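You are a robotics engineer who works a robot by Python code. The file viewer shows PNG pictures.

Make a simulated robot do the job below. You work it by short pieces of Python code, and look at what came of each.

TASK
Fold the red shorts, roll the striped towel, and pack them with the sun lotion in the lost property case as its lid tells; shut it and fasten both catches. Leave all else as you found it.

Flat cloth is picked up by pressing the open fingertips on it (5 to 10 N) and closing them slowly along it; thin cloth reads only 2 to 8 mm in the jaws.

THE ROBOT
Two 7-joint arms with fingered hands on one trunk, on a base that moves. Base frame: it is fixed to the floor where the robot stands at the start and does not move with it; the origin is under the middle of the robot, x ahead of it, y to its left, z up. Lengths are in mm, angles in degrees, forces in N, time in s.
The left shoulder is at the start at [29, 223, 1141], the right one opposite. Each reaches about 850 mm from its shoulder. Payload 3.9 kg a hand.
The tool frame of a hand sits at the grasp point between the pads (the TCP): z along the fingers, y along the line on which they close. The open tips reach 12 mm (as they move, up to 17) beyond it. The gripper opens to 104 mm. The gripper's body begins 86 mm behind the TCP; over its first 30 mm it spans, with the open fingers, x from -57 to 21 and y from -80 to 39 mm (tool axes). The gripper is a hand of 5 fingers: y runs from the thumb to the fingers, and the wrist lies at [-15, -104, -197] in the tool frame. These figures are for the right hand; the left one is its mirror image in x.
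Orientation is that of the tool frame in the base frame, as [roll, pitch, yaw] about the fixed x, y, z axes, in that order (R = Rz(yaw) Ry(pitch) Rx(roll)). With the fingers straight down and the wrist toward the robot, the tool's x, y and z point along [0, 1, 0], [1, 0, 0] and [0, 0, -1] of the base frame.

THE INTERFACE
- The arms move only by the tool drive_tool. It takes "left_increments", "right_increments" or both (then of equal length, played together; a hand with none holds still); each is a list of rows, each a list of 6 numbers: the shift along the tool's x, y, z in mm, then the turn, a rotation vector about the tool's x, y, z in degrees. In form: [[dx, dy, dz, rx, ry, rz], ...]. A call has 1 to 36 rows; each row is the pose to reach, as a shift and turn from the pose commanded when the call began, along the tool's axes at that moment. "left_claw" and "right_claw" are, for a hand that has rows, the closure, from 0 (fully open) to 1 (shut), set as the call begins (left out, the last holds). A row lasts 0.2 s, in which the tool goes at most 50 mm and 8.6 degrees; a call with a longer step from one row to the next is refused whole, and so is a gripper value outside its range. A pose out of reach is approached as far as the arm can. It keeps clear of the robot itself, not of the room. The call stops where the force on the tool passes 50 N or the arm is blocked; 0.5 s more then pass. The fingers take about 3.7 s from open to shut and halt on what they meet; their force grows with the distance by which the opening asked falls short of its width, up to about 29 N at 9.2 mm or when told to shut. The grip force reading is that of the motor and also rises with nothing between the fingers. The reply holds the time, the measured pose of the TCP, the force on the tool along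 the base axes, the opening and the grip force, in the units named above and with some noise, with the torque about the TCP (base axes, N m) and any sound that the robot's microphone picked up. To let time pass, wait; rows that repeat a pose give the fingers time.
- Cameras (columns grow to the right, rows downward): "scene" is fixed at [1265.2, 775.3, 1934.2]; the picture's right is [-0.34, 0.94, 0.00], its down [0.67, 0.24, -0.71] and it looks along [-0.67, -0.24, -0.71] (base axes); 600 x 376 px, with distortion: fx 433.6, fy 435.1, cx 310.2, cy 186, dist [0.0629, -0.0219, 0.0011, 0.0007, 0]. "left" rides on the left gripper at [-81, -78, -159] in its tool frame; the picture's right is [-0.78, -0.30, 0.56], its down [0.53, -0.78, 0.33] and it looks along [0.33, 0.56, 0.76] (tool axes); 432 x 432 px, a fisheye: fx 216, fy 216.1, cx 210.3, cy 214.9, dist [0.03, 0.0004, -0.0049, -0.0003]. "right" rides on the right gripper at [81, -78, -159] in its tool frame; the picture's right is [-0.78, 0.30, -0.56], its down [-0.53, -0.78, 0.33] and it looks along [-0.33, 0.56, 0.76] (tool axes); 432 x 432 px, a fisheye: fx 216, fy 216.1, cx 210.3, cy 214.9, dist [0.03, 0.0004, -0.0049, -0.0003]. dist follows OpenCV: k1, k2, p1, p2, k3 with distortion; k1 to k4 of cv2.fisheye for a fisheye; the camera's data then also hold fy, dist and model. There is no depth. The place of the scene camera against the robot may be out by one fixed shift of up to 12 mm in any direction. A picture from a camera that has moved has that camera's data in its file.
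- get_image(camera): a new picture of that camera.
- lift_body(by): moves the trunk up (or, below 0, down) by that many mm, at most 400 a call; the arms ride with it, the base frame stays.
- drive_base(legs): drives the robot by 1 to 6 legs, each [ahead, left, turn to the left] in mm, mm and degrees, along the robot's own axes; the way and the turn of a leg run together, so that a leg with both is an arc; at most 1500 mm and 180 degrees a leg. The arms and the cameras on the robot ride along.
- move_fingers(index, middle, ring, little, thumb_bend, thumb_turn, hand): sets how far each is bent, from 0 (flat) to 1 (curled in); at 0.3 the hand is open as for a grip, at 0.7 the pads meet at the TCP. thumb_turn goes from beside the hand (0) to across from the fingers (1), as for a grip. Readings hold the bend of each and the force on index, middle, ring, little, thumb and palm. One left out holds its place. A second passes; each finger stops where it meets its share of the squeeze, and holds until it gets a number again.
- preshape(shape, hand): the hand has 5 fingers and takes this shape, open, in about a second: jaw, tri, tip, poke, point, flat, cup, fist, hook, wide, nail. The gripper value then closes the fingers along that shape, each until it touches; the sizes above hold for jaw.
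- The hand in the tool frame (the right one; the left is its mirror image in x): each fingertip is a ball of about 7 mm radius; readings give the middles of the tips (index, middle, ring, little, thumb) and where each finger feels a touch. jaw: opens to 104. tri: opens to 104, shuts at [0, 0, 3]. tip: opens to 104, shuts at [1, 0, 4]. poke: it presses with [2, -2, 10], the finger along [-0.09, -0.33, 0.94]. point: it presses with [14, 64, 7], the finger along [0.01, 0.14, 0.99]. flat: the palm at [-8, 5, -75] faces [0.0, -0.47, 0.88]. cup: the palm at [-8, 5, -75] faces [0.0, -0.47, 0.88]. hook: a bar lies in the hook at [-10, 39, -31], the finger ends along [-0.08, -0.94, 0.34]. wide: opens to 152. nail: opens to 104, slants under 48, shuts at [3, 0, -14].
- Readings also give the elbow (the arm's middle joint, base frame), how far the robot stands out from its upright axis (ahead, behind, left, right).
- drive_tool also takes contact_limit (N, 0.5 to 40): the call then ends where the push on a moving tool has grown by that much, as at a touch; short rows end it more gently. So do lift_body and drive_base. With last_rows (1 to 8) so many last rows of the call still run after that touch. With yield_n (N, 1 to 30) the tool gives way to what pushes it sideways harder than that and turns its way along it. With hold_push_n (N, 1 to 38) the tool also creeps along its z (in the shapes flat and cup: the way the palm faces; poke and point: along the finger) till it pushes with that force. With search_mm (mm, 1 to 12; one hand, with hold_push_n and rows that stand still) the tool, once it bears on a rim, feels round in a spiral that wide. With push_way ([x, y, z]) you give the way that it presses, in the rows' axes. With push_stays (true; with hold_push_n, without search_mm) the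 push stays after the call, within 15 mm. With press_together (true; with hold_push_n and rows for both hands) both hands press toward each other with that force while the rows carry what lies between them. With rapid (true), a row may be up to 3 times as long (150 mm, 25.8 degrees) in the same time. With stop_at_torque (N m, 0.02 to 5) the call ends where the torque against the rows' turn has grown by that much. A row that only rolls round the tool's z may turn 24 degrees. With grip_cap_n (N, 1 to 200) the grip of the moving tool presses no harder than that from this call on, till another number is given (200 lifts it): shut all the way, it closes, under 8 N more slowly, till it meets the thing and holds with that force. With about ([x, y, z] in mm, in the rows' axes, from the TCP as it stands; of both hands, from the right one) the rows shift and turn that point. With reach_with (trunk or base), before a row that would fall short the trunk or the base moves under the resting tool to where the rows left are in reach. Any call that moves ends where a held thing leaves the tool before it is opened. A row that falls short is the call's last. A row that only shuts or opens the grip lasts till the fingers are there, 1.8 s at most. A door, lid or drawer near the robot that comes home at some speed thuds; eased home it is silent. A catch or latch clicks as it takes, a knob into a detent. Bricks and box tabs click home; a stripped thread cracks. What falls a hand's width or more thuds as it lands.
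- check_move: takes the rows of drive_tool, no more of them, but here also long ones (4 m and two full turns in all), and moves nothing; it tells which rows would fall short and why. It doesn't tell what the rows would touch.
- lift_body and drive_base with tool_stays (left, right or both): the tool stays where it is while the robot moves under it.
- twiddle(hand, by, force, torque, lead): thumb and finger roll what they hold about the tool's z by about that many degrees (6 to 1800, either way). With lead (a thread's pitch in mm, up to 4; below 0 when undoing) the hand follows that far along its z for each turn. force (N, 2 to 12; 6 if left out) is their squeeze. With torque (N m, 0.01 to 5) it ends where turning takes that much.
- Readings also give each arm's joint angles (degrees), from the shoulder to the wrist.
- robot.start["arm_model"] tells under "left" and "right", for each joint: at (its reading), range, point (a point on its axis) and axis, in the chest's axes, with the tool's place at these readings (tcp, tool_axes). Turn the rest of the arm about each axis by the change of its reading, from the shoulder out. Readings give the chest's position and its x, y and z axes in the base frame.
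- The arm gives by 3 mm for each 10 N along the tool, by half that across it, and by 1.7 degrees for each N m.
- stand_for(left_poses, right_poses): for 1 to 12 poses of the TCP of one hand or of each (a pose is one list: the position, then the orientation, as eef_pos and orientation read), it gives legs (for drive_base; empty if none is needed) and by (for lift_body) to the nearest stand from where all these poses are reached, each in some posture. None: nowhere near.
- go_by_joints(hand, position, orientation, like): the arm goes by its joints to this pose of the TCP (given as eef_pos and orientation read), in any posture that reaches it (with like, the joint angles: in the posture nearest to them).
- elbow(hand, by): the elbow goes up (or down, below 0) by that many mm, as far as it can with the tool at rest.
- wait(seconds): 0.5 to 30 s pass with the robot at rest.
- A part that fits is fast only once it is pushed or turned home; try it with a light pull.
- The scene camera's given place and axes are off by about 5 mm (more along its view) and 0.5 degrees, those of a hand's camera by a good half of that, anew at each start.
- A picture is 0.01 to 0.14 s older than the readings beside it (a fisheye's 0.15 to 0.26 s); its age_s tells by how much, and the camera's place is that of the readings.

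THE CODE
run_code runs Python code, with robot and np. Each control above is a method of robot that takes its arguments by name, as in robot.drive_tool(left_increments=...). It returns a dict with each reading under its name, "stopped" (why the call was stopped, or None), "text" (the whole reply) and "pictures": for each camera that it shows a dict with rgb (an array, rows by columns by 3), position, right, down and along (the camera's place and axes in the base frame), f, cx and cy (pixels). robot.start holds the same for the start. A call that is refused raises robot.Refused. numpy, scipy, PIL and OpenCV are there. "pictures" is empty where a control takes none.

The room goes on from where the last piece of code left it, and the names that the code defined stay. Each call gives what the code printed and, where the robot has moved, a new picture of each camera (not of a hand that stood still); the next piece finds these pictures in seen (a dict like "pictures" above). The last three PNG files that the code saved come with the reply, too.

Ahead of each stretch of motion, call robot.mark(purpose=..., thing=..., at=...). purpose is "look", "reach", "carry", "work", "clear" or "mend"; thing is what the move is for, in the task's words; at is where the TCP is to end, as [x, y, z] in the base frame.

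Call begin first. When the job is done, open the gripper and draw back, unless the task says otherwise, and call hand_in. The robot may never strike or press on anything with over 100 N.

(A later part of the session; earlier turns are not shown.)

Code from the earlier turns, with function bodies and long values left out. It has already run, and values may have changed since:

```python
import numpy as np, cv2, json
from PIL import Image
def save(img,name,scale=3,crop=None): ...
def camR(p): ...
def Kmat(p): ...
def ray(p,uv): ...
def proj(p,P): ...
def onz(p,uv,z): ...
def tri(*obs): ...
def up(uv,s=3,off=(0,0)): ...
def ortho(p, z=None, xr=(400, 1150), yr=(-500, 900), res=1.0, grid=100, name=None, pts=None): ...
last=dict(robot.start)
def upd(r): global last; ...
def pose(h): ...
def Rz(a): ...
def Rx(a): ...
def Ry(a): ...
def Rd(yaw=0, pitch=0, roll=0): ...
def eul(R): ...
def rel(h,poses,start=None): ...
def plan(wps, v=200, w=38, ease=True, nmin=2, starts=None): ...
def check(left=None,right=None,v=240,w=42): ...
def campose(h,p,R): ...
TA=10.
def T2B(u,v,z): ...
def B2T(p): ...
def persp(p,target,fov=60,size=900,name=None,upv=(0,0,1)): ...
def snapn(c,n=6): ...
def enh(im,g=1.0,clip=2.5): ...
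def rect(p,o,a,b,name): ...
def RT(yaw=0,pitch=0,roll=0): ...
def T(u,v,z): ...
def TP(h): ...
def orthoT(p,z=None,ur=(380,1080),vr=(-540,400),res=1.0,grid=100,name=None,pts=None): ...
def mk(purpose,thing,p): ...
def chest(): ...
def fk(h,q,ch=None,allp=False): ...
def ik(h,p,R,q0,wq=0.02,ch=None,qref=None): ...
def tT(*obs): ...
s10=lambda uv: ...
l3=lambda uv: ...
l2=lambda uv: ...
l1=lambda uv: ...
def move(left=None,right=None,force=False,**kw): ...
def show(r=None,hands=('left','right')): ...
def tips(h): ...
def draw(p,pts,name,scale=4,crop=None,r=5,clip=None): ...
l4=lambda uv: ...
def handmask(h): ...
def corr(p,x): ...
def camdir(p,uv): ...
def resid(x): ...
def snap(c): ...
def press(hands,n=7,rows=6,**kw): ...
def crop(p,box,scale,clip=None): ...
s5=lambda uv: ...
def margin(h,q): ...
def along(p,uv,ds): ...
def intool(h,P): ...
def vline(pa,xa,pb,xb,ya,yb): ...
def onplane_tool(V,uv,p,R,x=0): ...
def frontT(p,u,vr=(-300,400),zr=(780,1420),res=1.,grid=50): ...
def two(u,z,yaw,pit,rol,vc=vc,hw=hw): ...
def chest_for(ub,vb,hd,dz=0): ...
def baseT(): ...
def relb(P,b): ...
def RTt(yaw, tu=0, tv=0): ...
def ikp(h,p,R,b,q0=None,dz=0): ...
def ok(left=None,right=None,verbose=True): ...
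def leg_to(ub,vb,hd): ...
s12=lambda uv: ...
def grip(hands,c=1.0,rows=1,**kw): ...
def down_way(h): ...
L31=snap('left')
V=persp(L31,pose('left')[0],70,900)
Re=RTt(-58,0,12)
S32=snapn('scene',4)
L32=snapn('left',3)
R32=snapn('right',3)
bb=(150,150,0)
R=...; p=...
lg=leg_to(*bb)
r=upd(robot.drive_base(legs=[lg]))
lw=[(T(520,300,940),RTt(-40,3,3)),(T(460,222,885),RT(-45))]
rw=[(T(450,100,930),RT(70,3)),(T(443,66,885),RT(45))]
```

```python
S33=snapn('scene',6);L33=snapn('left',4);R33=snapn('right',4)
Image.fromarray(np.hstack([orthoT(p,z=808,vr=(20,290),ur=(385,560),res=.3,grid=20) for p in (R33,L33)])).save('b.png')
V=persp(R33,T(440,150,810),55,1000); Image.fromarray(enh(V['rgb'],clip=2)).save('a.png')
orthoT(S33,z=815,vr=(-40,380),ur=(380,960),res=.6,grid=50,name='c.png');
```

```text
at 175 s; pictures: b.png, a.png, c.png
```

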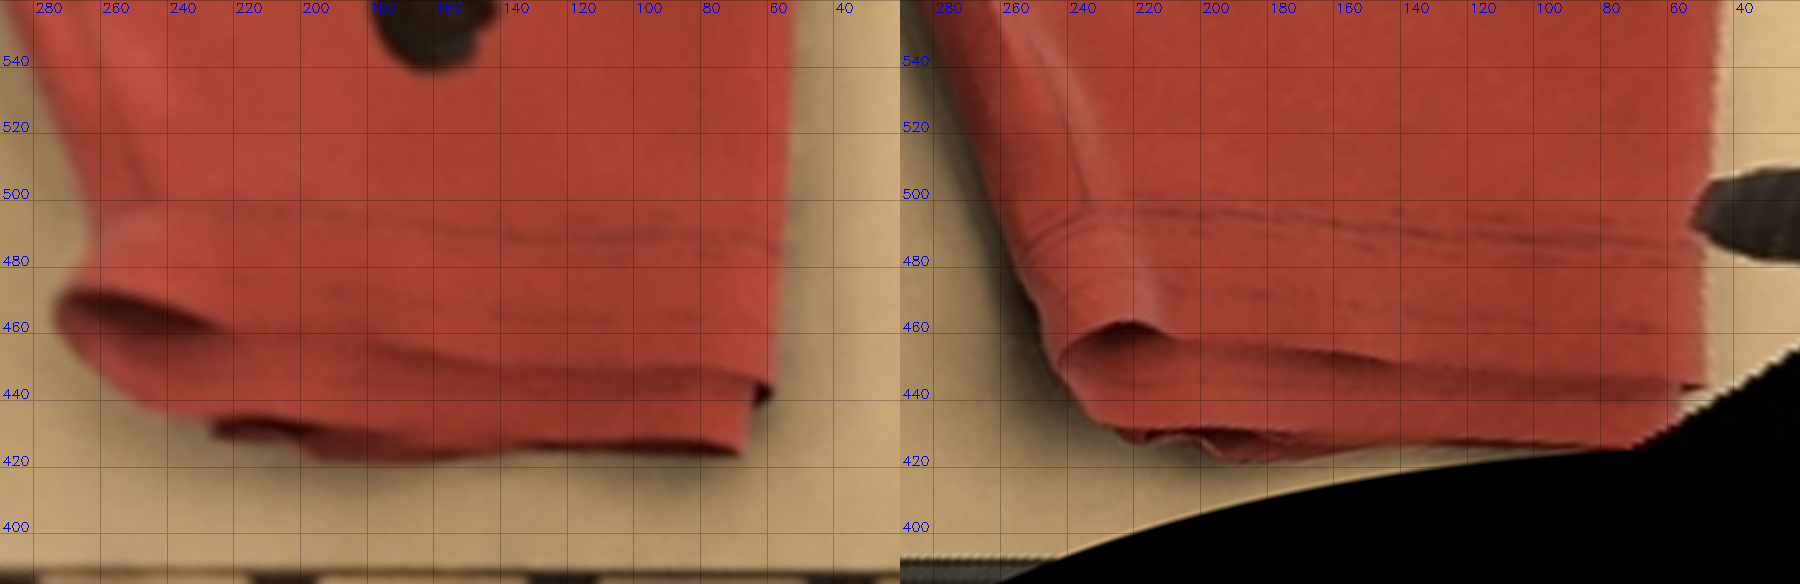

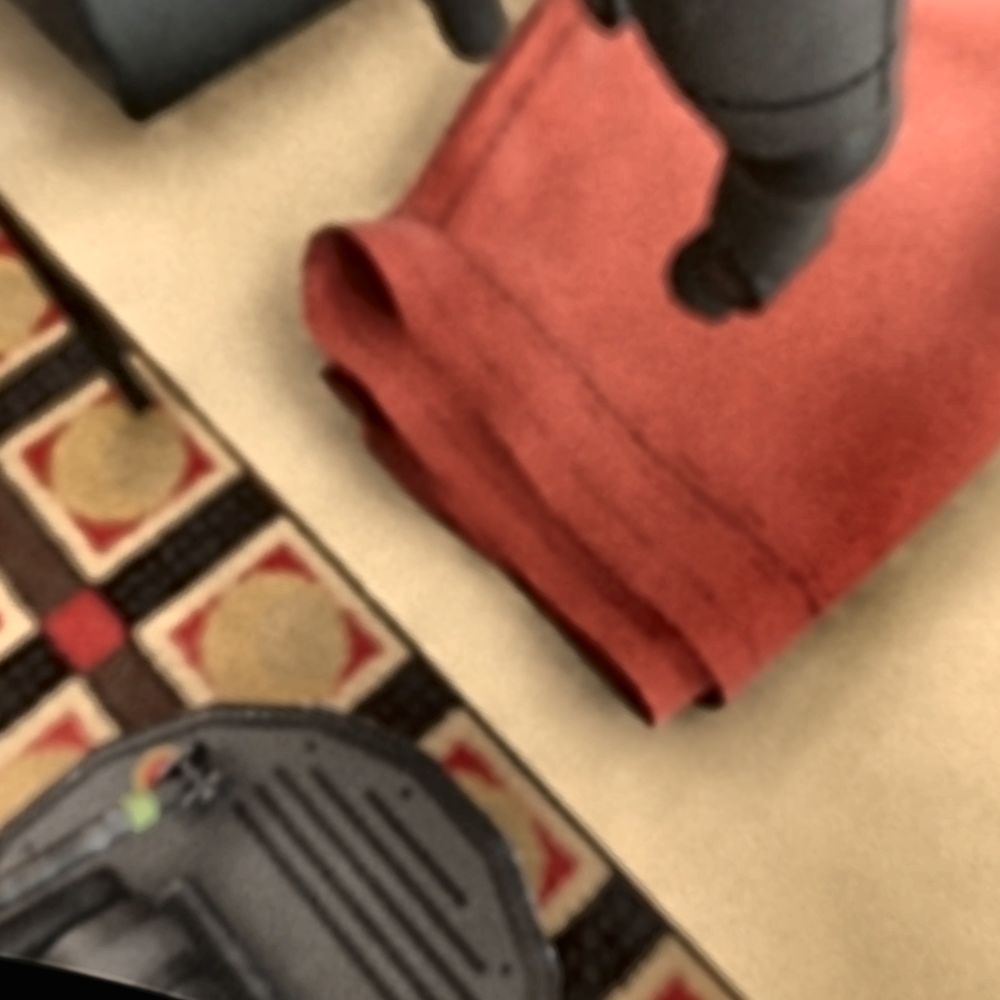

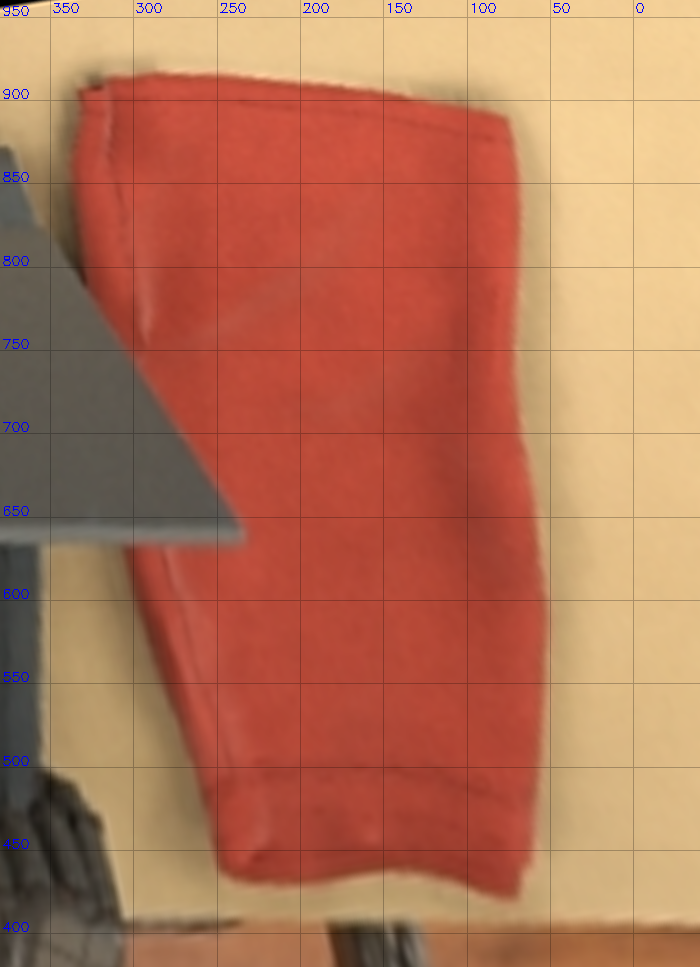

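```python
mk('reach','red shorts',T(445,75,830))
r=upd(robot.lift_body(by=60)); show(r)
Ra,Rl=RT(42),RT(-42)
lw=[(T(510,290,950),RTt(-40,3,3)),(T(452,222,875),Rl),(T(451,222,828),Rl)]; rw=[(T(455,110,950),RT(70,3)),(T(446,76,875),Ra),(T(445,75,828),Ra)]
r=move(left=lw,right=rw,lc=0.28,rc=0.28,v=150)
print([B2T(t).round(1) for h in ('left','right') for t in tips(h)[[0,4]]])
L34=snap('left');R34=snap('right')
Image.fromarray(np.hstack([enh(persp(p,pose(h)[0],65,800)['rgb'],clip=2) for h,p in (('left',L34),('right',R34))])).save('a.png')
```

```text
t 176.1 stopped: None | sound: 
  left T [556.6 384.4 999.6] F [0.2, -0.3, 0.3] w 40.2 g 0.1 ff [0.1, 0.0, 0.0, 0.0, 0.1, 0.0] j [48.5, 63.1, -41.0, 130.1, 60.1, -78.3, 23.9] elb [ 291.  659. 1105.]
  right T [ 461.1  147.9 1010.7] F [0.6, -0.2, 0.1] w 57.9 g 0.1 ff [0.0, 0.1, 0.0, 0.0, 0.0, 0.1] j [121.5, 35.0, -124.6, 133.1, 72.8, -20.2, 21.9] elb [ 410. -247. 1333.]
t 179.5 stopped: None | sound: 
  left T [451.6 223.2 828. ] F [-0.7, 0.1, 0.3] w 75.0 g 0.1 ff [0.1, 0.0, 0.1, 0.0, 0.0, 0.1] j [27.7, 43.6, -62.6, 132.9, 24.0, -69.4, 32.9] elb [283. 586. 983.]
  right T [445.3  76.2 828.1] F [0.0, -0.2, -0.2] w 75.0 g 0.1 ff [0.0, 0.0, 0.0, 0.0, 0.0, 0.0] j [77.6, 43.7, -118.9, 134.0, 16.5, -55.6, 74.7] elb [ 405. -287. 1134.]
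  >> ["left joints allow a turn about the tool's z of: [240.0, -80.0]", "right joints allow a turn about the tool's z of: [100.0, -40.0]"]
[array([485.1, 192.8, 824.1]), array([418.3, 253.1, 825.7]), array([478.8, 106.5, 824.8]), array([411.1,  45.5, 825.9])]
at 179 s; pictures: scene, right, left, a.png
```

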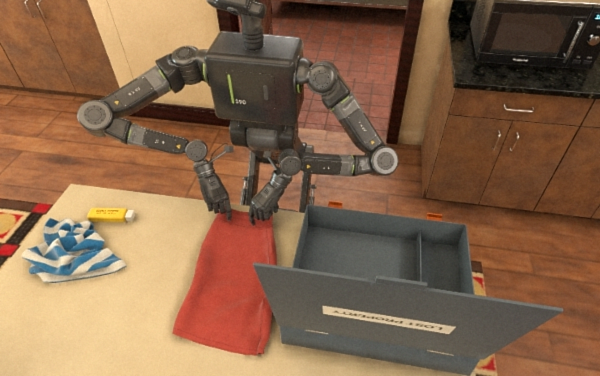

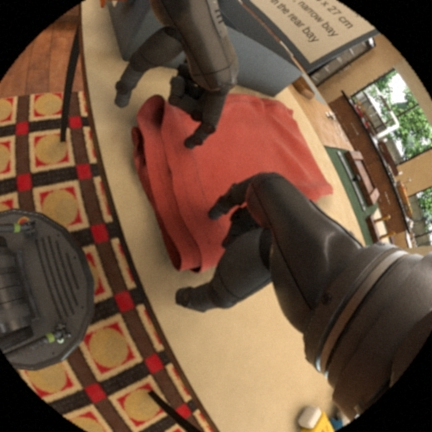

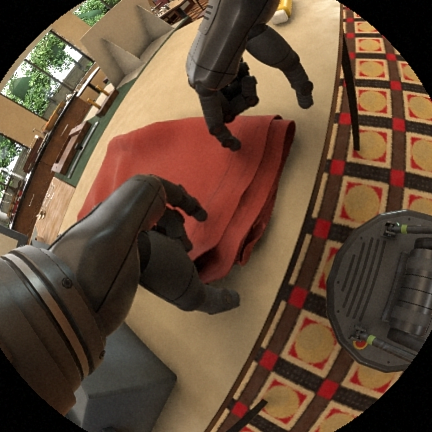

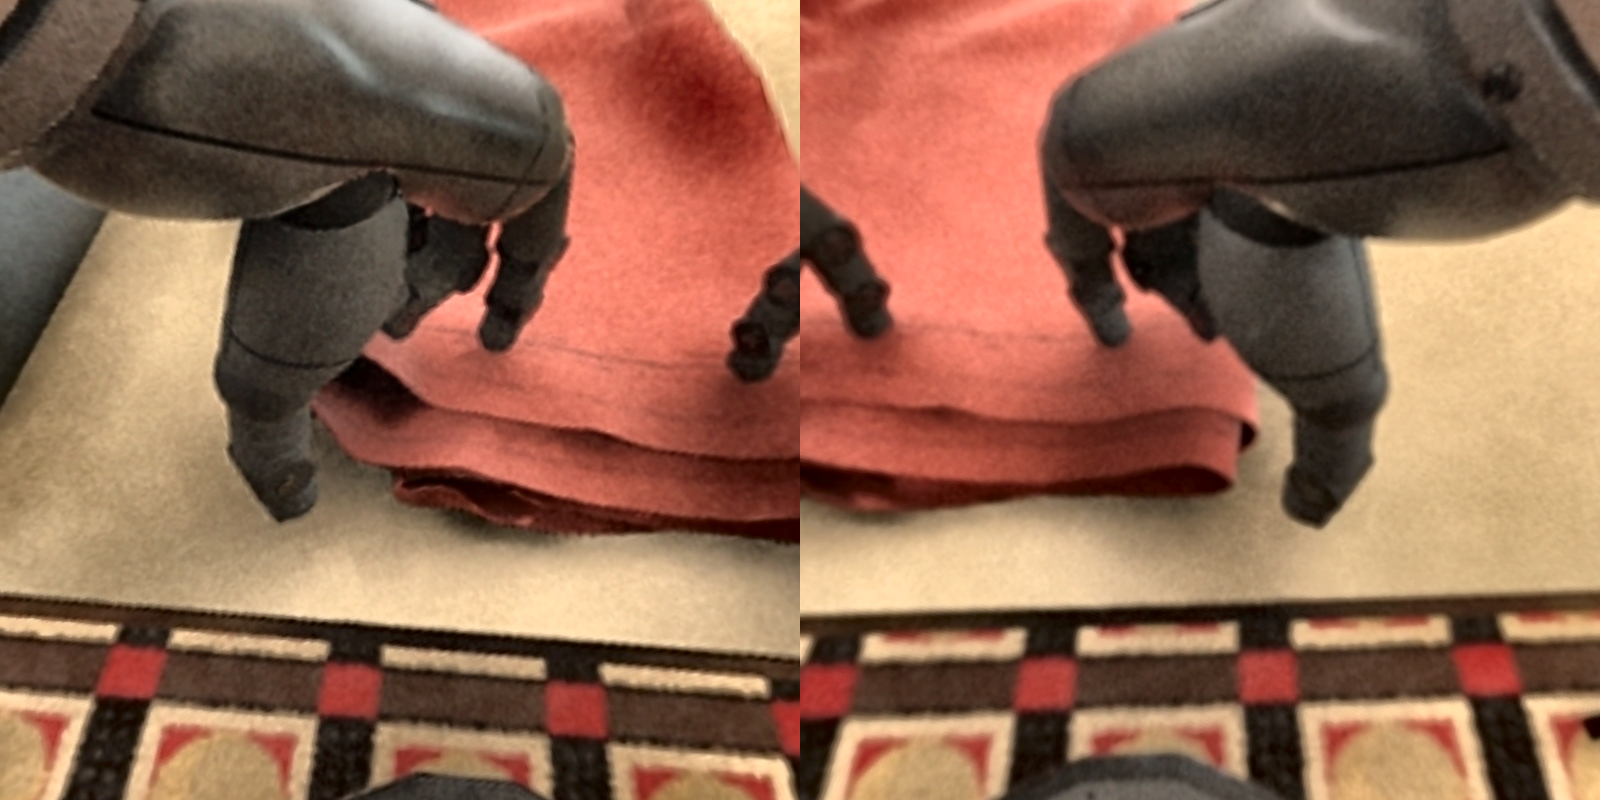

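```python
r=move(left=[(T(451,222,820),RT(-42,4))],right=[(T(445,75,820),RT(42,4))],v=60,quiet=True)
r=press(['left','right'],6,5)
mk('work','red shorts',T(462,90,814))
rows={}
for h,sg in (('left',-1),('right',1)):
    p,R=pose(h); yd=Rz(TA+42*sg)@np.array([1,0,0.]); ps=[]
    for i in range(17):
        t=min(1,(i+1)/14); ps.append((p+yd*22*t+np.array([0,0,1.5*np.sin(np.pi*t)]),RT(42*sg,4+12*t)))
    rows[h+'_increments']=rel(h,ps); rows[h+'_claw']=1.0
r=upd(robot.drive_tool(**rows,hold_push_n=6)); show(r)
print(last['left_fingertips'],last['right_fingertips'])
L35=snap('left');R35=snap('right')
Image.fromarray(np.hstack([enh(persp(p,pose(h)[0],65,800)['rgb'],clip=2) for h,p in (('left',L35),('right',R35))])).save('a.png')
```

```text
t 181.9 stopped: None | sound: 
  left T [450.8 221.2 813.8] F [0.0, 0.1, 7.4] w 74.7 g 0.0 ff [0.0, 0.1, 0.0, 0.1, 7.1, 0.1] j [23.8, 45.0, -62.8, 131.6, 19.2, -62.3, 33.3] elb [266. 593. 980.]
  right T [445.2  75.5 814.2] F [0.5, -0.2, 7.5] w 74.7 g 0.0 ff [0.0, 0.1, 0.0, 0.0, 7.3, 0.1] j [72.8, 45.7, -118.6, 132.7, 8.0, -53.1, 76.2] elb [ 392. -295. 1117.]
  >> ["left joints allow a turn about the tool's z of: [270.0, -90.0]", "right joints allow a turn about the tool's z of: [70.0, -50.0]"]
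t 185.9 stopped: None | sound: 
  left T [465.9 207.4 816.4] F [-0.8, 0.4, 2.5] w 0.0 g 29.6 ff [0.1, 0.0, 0.1, 0.0, 0.9, 0.0] j [16.2, 46.5, -60.1, 129.9, 6.9, -46.4, 36.1] elb [235. 599. 975.]
  right T [460.8  89.  817. ] F [-0.6, -0.5, 2.3] w 0.0 g 29.2 ff [0.1, 0.1, 0.1, 0.0, 0.7, 0.0] j [62.9, 49.2, -114.2, 131.1, -13.0, -49.1, 82.6] elb [ 362. -309. 1087.]
  >> ["left joints allow a turn about the tool's z of: [290.0, -80.0]", "right joints allow a turn about the tool's z of: [80.0, -300.0]"]
[[-2.4, 2.7, 4.0], [9.0, -4.4, -50.6], [24.7, -6.8, -58.5], [36.3, -8.0, -64.6], [0.2, -12.1, 2.7]] [[2.5, -1.4, 2.9], [-9.4, -2.0, -52.7], [-24.7, -7.0, -61.1], [-36.6, -7.9, -66.6], [0.2, -14.9, 3.0]]
at 186 s; pictures: scene, right, left, a.png
```

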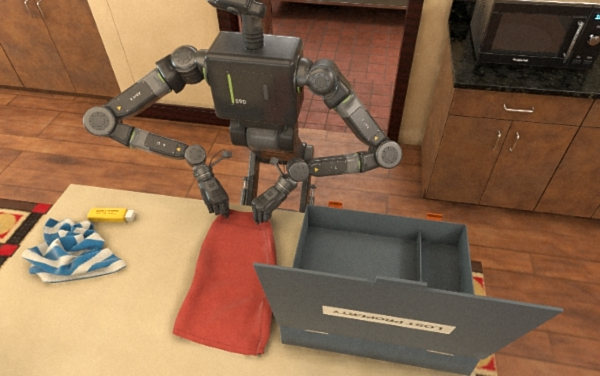

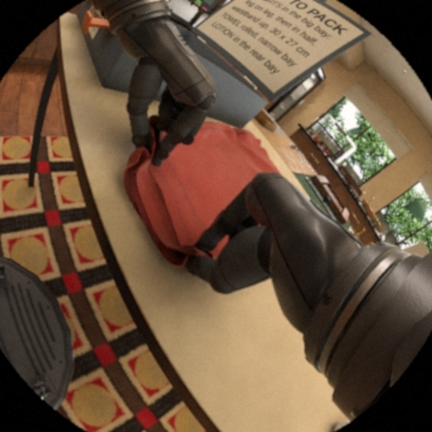

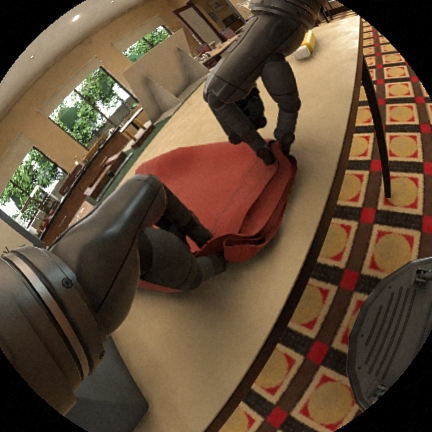

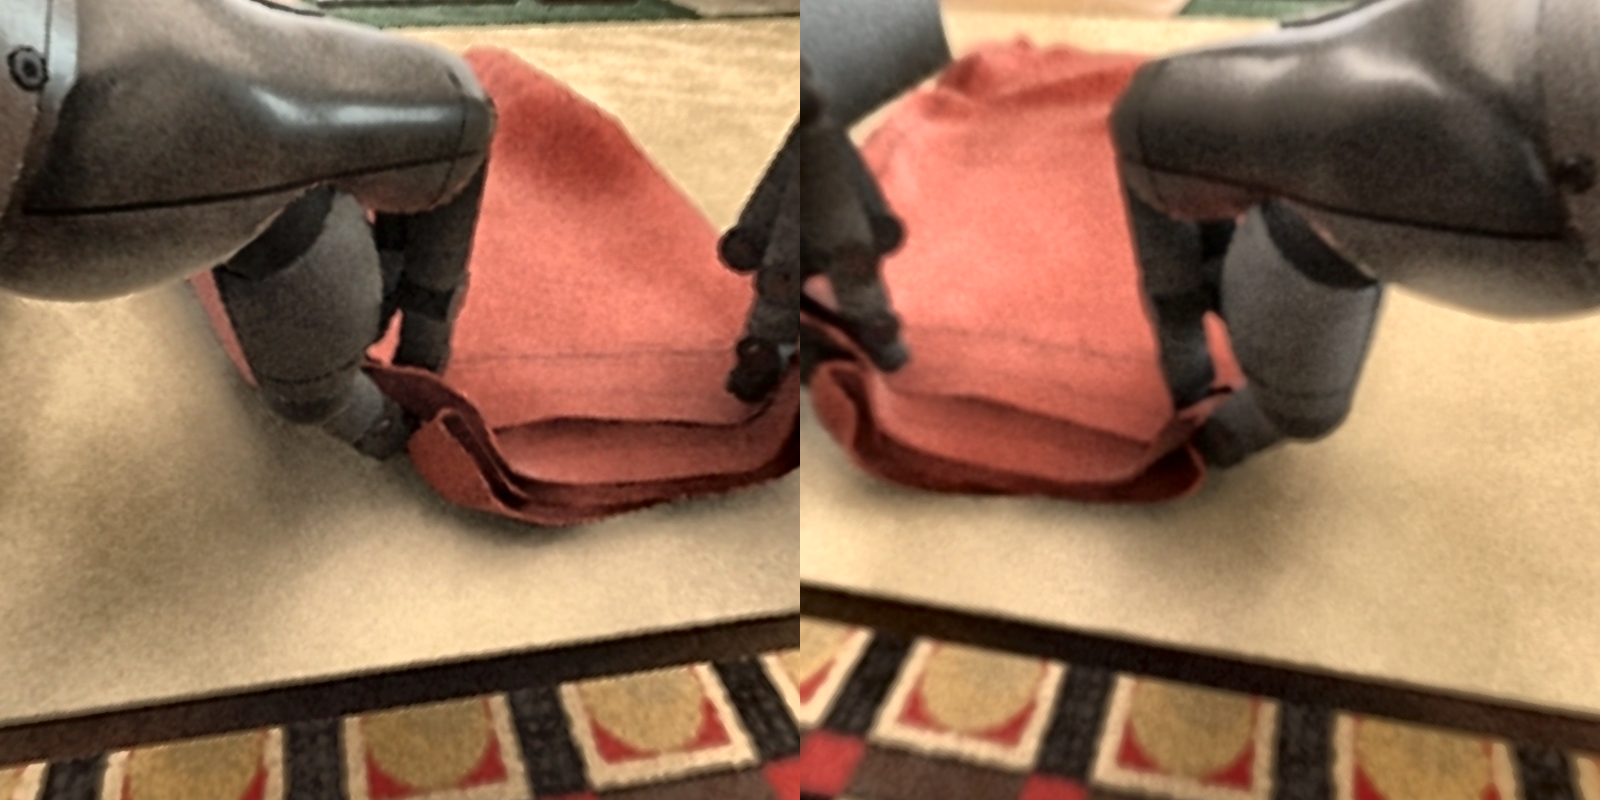

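```python
mk('work','red shorts',T(500,92,895))
r=move(left=[(T(470,207,845),RT(-42,15)),(T(503,210,895),RT(-42,14))],right=[(T(465,89,845),RT(42,15)),(T(498,92,895),RT(42,14))],v=110)
L36=snap('left');R36=snap('right')
Image.fromarray(np.hstack([enh(persp(p,pose(h)[0]+np.array([0,0,-25]),75,800)['rgb'],clip=2) for h,p in (('left',L36),('right',R36))])).save('a.png')
```

```text
t 188.3 stopped: None | sound: 
  left T [504.2 209.2 893.3] F [0.0, 0.1, -0.2] w 0.0 g 29.0 ff [0.0, 0.1, 0.1, 0.0, 0.0, 0.0] j [30.5, 45.4, -56.5, 134.2, 24.7, -59.7, 33.1] elb [291. 596. 997.]
  right T [498.8  91.8 893.6] F [-0.2, 0.2, -0.5] w 0.0 g 28.6 ff [0.0, 0.1, 0.0, 0.0, 0.0, 0.0] j [79.6, 49.4, -112.0, 135.2, 10.2, -49.0, 76.0] elb [ 387. -309. 1149.]
  >> ["left joints allow a turn about the tool's z of: [290.0, -90.0]", "right joints allow a turn about the tool's z of: [70.0, -240.0]"]
at 189 s; pictures: scene, right, left, a.png
```

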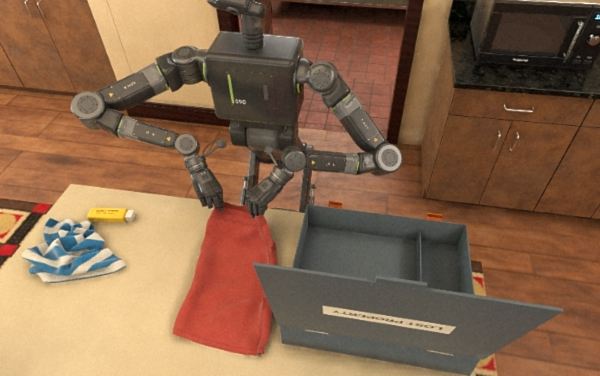

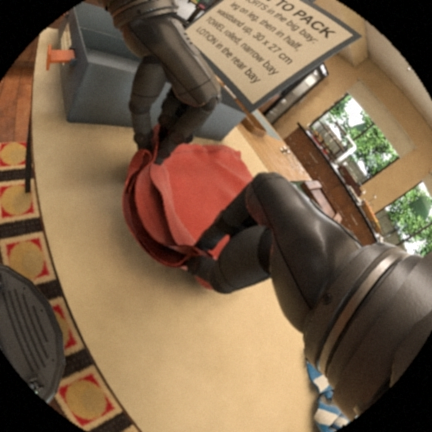

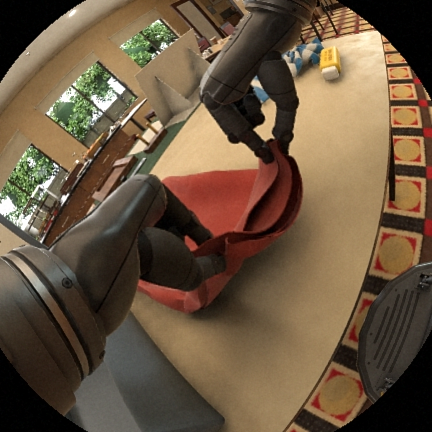

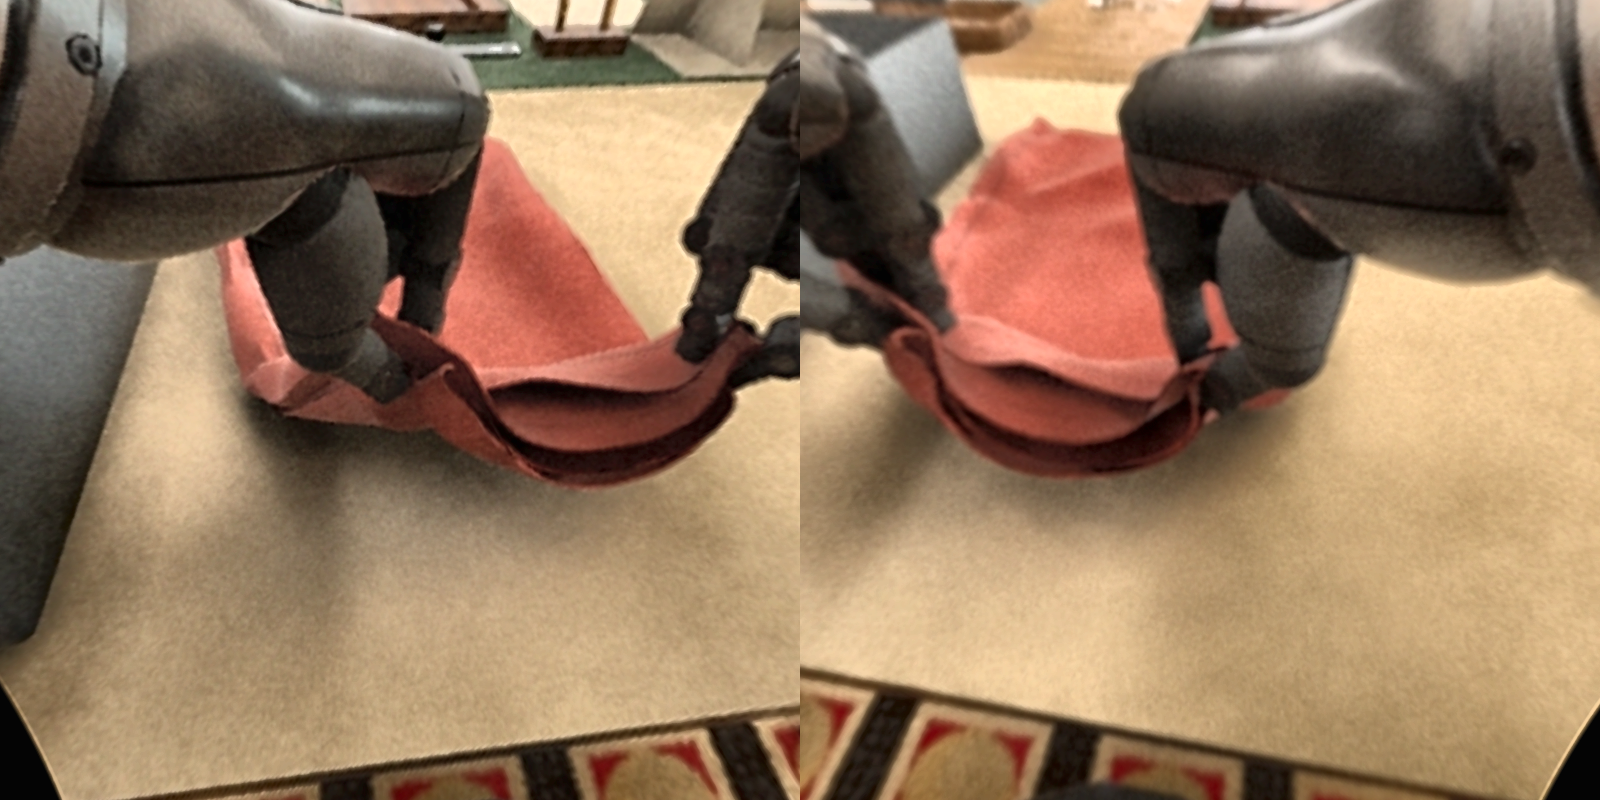

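```python
arc=[(565,960,154,126,40,14),(662,990,158,132,38,15),(765,962,162,134,36,18),(832,900,166,134,35,21),(856,858,168,134,35,22)]
lw=[(T(u+3,vc_+s_/2,z),RT(-y_,p_)) for u,z,vc_,s_,y_,p_ in arc]; rw=[(T(u-3,vc_-s_/2,z),RT(y_,p_)) for u,z,vc_,s_,y_,p_ in arc]
mk('work','red shorts',rw[-1][0])
r=move(left=lw,right=rw,v=140)
S37=snapn('scene',3);L37=snap('left');R37=snap('right')
Image.fromarray(np.hstack([orthoT(p,z=825,vr=(-20,380),ur=(580,980),res=.65,grid=50) for p in (S37,L37,R37)])).save('b.png')
save(S37['rgb'],'a.png',6,(150,220,300,376))
```

```text
t 194.3 stopped: None | sound: 
  left T [860.1 232.7 858.9] F [-0.2, -3.4, -0.4] w 0.0 g 28.9 ff [0.0, 0.0, 0.1, 0.1, 0.0, 0.0] j [58.2, 13.8, -50.3, 44.9, 71.5, -30.4, -29.2] elb [ 441.  437. 1039.]
  right T [855.  102.6 859.6] F [-0.4, 3.4, 0.3] w 0.0 g 28.9 ff [0.0, 0.0, 0.0, 0.0, 0.1, 0.1] j [87.4, 9.8, -135.0, 46.7, 62.2, 6.6, 56.6] elb [ 489. -115. 1168.]
  >> ["left joints allow a turn about the tool's z of: [0.0, 0.0]", "right joints allow a turn about the tool's z of: [0.0, -30.0]"]
at 194 s; pictures: scene, right, left, b.png, a.png
```

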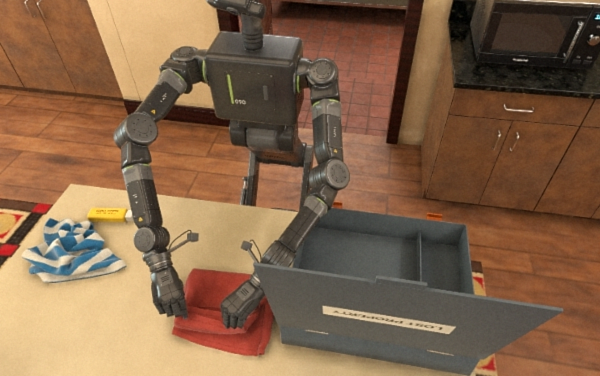

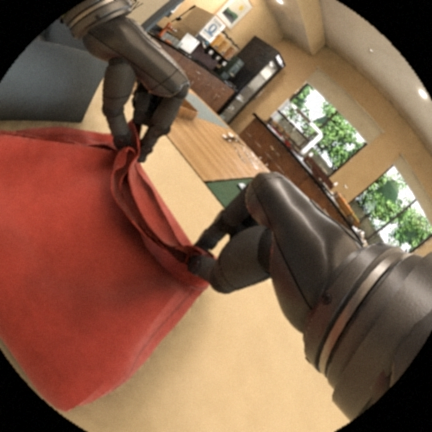

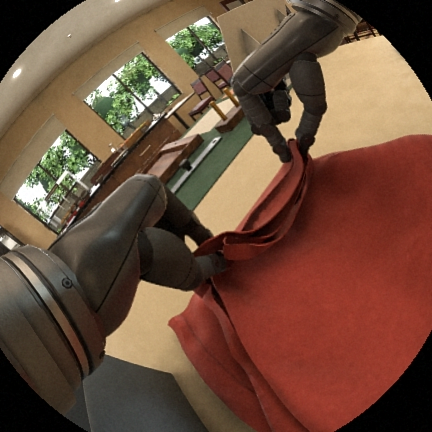

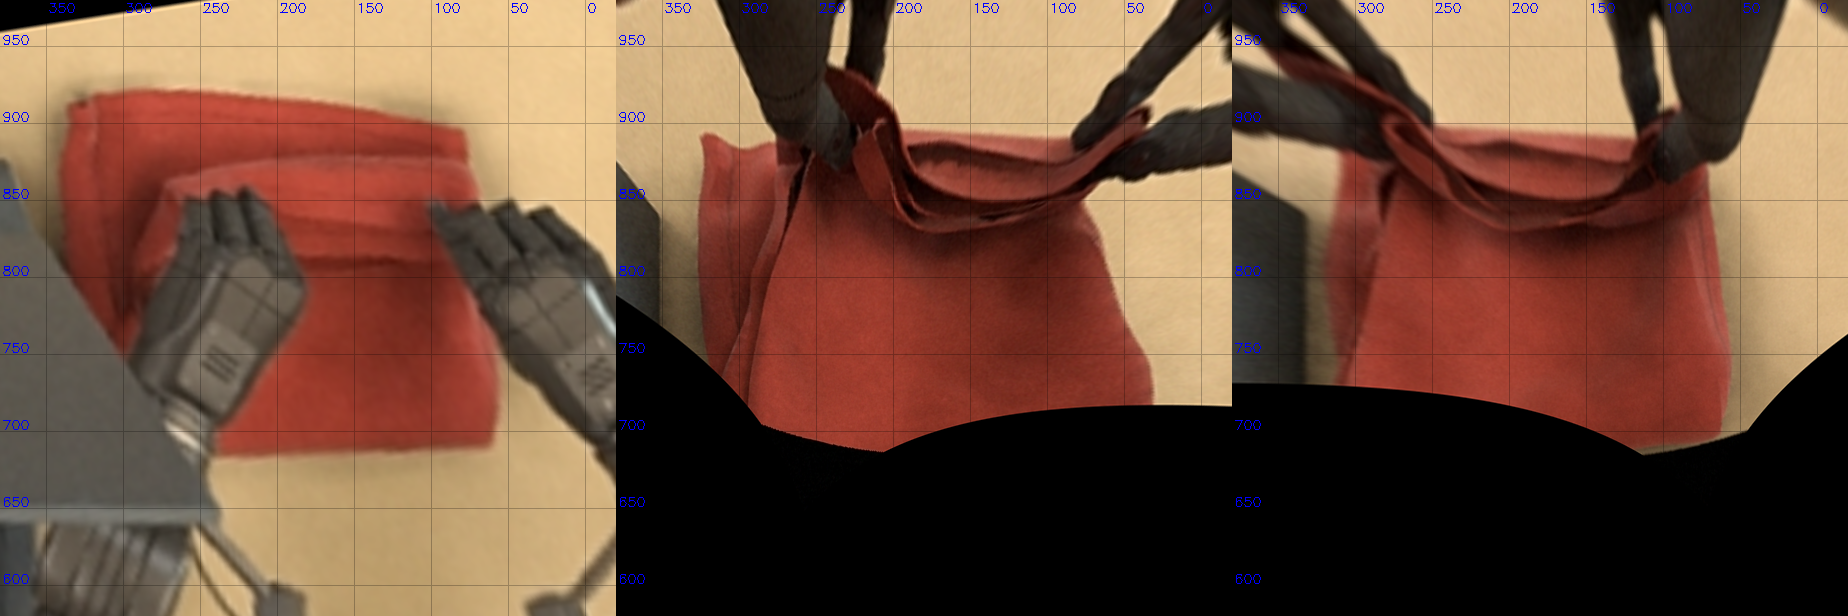

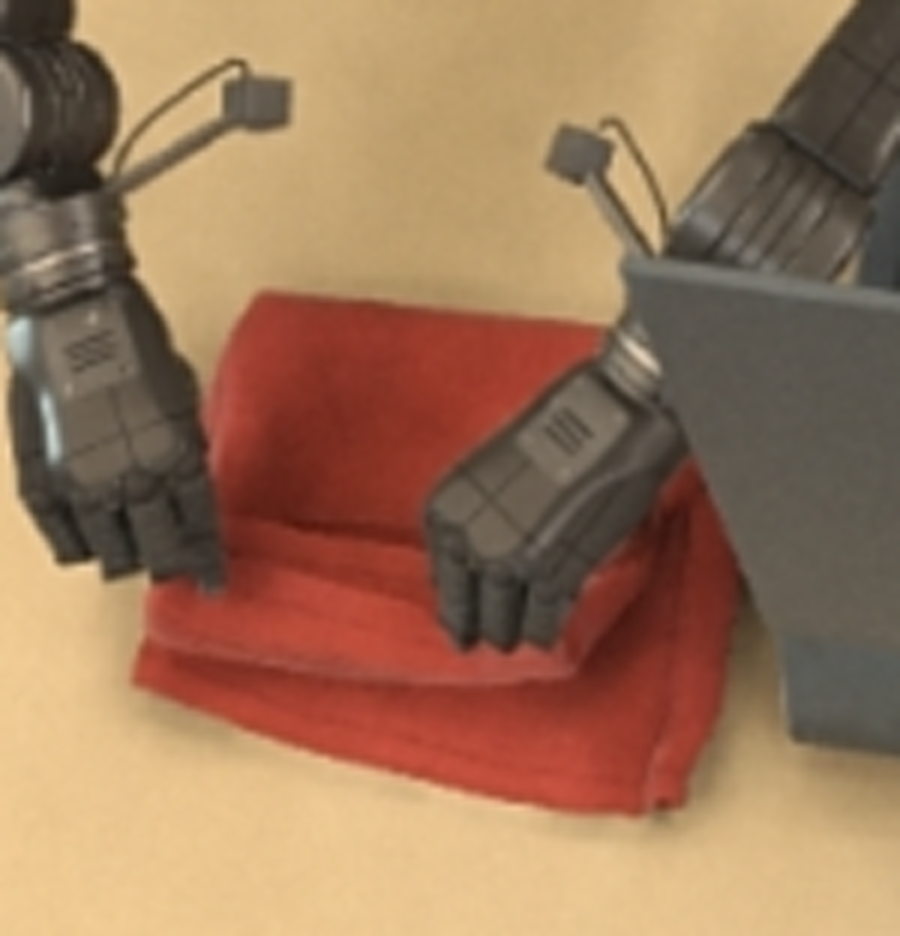

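```python
mk('work','red shorts',T(877,104,843))
r=upd(robot.drive_base(legs=[[70,0,0]],tool_stays='both')); show(r); print(baseT())
lw=[(T(876,232,856),RT(-33,2)),(T(884,232,843),RT(-30,-18))]; rw=[(T(869,104,856),RT(33,2)),(T(876,105,843),RT(30,-18))]
r=move(left=lw,right=rw,v=80,w=30)
S38=snapn('scene',3);L38=snap('left');R38=snap('right')
Image.fromarray(np.hstack([orthoT(p,z=830,vr=(-20,380),ur=(580,980),res=.65,grid=50) for p in (S38,L38,R38)])).save('b.png')
save(S38['rgb'],'a.png',6,(150,220,300,376))
```

```text
t 196.7 stopped: None | sound: 
  left T [859.8 234.8 859. ] F [0.7, -4.4, -0.2] w 0.0 g 29.2 ff [0.0, 0.0, 0.1, 0.1, 0.0, 0.1] j [48.8, 24.9, -51.7, 72.2, 52.3, -33.1, -3.7] elb [ 466.  498. 1007.]
  right T [853.9 104.1 859.6] F [-0.4, 3.9, 0.1] w 0.0 g 29.2 ff [0.1, 0.0, 0.0, 0.1, 0.0, 0.1] j [72.3, 28.0, -95.4, 73.5, 36.5, -17.6, 46.6] elb [ 518. -208. 1103.]
(np.float64(219.3), np.float64(148.7), 0.5)
Traceback (most recent call last):
  File "code78", line 5, in <module>
    r=move(left=lw,right=rw,v=80,w=30)
  File "code14", line 10, in move
    raise RuntimeError(c['text'])
RuntimeError: left hand would fall short: row 5 (row 5: the arm is stretched; short by 4.0 mm and 5.0 degrees; the last pose is in reach with the trunk moved by -50.0 mm; with reach_with the robot looks for a place from which the rows are in reach)
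right hand would fall short: row 5 (row 5: the arm is stretched; short by 4.0 mm and 4.0 degrees; the last pose is in reach with the trunk moved by -50.0 mm; with reach_with the robot looks for a place from which the rows are in reach)
left fingertips at the last pose, as now bent (base frame): [[832.0, 379.0, 838.0], [847.0, 385.0, 899.0], [854.0, 400.0, 907.0], [857.0, 411.0, 912.0], [819.0, 386.0, 844.0]]
right fingertips at the last pose, as now bent (base frame): [[841.0, 257.0, 840.0], [862.0, 259.0, 900.0], [873.0, 247.0, 907.0], [881.0, 238.0, 911.0], [833.0, 246.0, 844.0]]
at 197 s; pictures: scene
```

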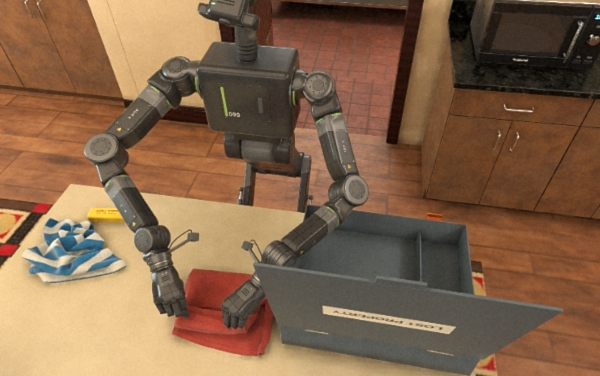

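```python
lw=[(T(876,232,856),RT(-33,5)),(T(884,231,843),RT(-30,-11))]; rw=[(T(869,104,856),RT(33,5)),(T(876,106,843),RT(30,-11))]
r=move(left=lw,right=rw,v=80,w=30)
S38=snapn('scene',3);L38=snap('left');R38=snap('right')
Image.fromarray(np.hstack([orthoT(p,z=830,vr=(-20,380),ur=(580,980),res=.65,grid=50) for p in (S38,L38,R38)])).save('b.png')
save(S38['rgb'],'a.png',6,(150,220,300,376))
```

```text
t 198.6 stopped: None | sound: 
  left T [884.9 230.2 842.7] F [-0.3, -3.7, 0.1] w 0.0 g 29.2 ff [0.1, 0.0, 0.0, 0.0, 0.0, 0.1] j [71.4, 0.4, -56.6, 23.8, 57.9, -58.7, -12.7] elb [ 546.  360. 1102.]
  right T [877.7 107.6 844.5] F [-0.1, 3.5, 0.6] w 0.0 g 28.6 ff [0.0, 0.1, 0.0, 0.1, 0.0, 0.1] j [81.4, -0.1, -106.4, 26.3, 102.6, -47.9, -4.8] elb [ 558.  -52. 1141.]
  >> ["left joints allow a turn about the tool's z of: [0.0, -50.0]", "right joints allow a turn about the tool's z of: [50.0, 0.0]"]
at 199 s; pictures: scene, right, left, b.png, a.png
```

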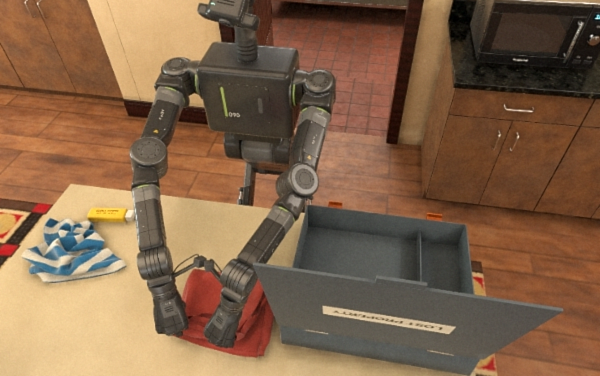

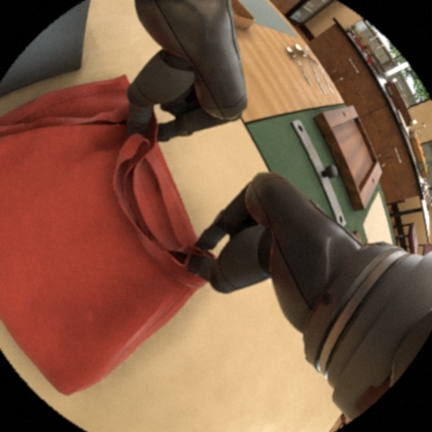

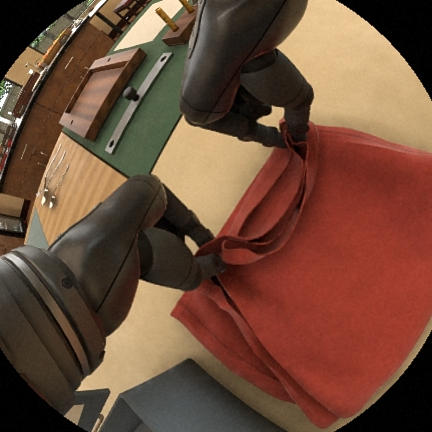

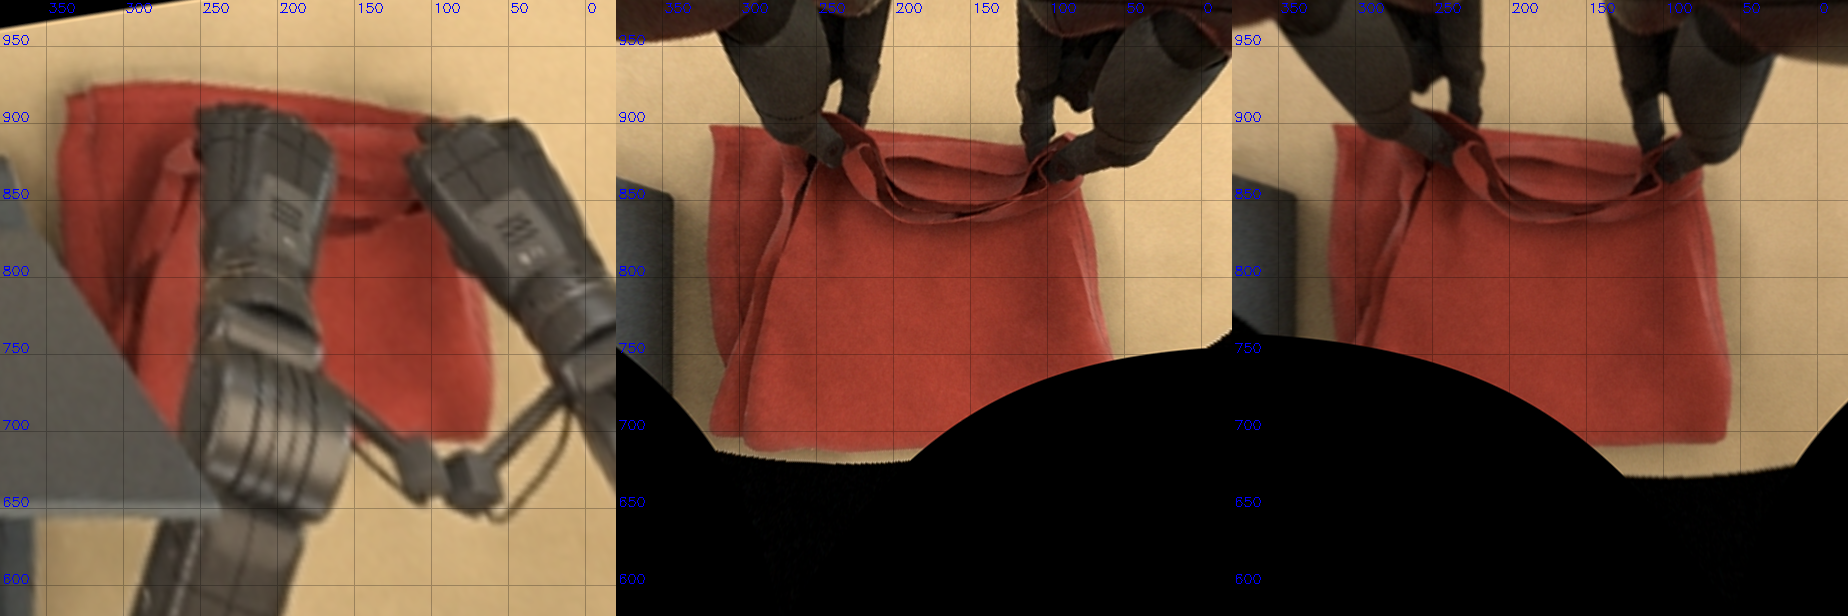

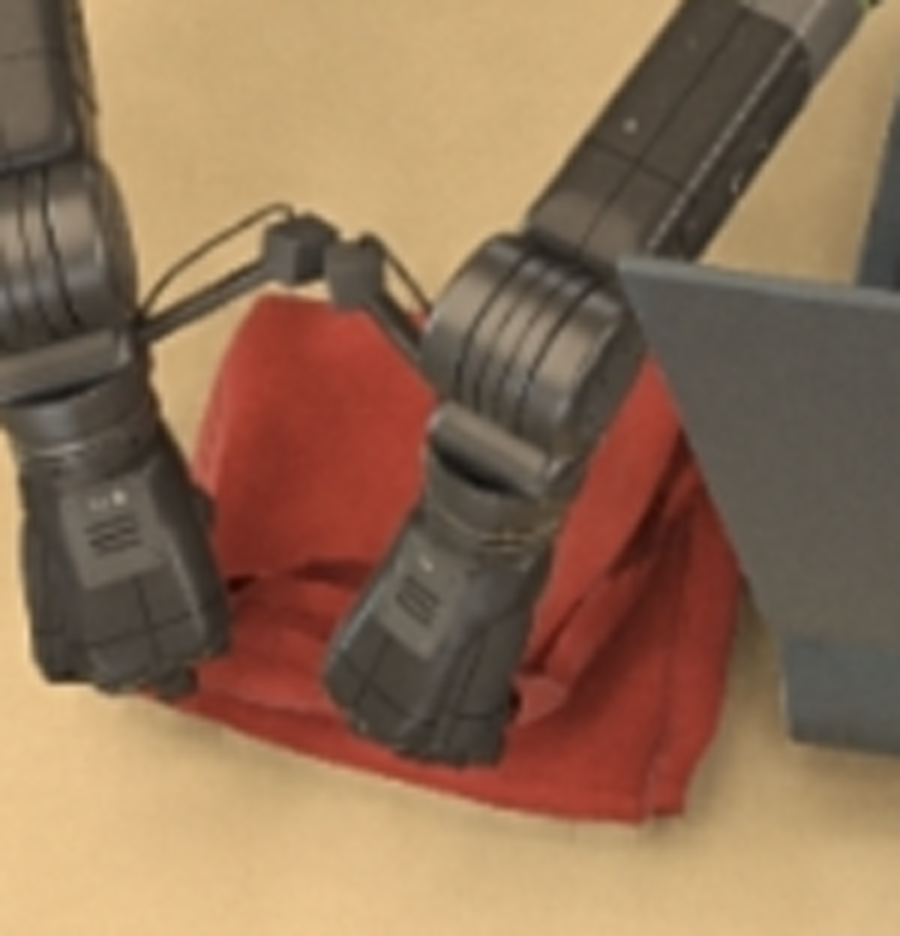

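```python
mk('clear','red shorts',T(893,106,843))
rows={}
for h,sg in (('left',-1),('right',1)):
    p,R=pose(h); ps=[]
    for i in range(8):
        t=max(0,min(1,(i-1)/6)); ps.append((p+T(16*t,0,0),RT(30*sg,-11+14*t)))
    rows[h+'_increments']=rel(h,ps); rows[h+'_claw']=0.65
r=upd(robot.drive_tool(**rows)); show(r)
L39=snap('left');R39=snap('right')
Image.fromarray(np.hstack([orthoT(p,z=835,vr=(20,340),ur=(720,980),res=.4,grid=50) for p in (L39,R39)])).save('b.png')
```

```text
t 202.3 stopped: None | sound: 
  left T [900.  231.5 842.7] F [0.0, 0.1, 0.2] w 26.4 g 0.7 ff [0.1, 0.0, 0.0, 0.0, 0.1, 0.0] j [63.1, 10.5, -55.4, 44.6, 53.7, -48.2, -5.1] elb [ 526.  418. 1058.]
  right T [891.3 105.2 843. ] F [0.5, 0.1, 0.3] w 27.3 g 0.6 ff [0.0, 0.0, 0.0, 0.1, 0.0, 0.0] j [84.0, 10.3, -114.2, 46.9, 93.7, -26.8, 12.8] elb [ 558. -113. 1152.]
  >> ["left joints allow a turn about the tool's z of: [20.0, -70.0]", "right joints allow a turn about the tool's z of: [0.0, 0.0]"]
at 202 s; pictures: scene, right, left, b.png
```

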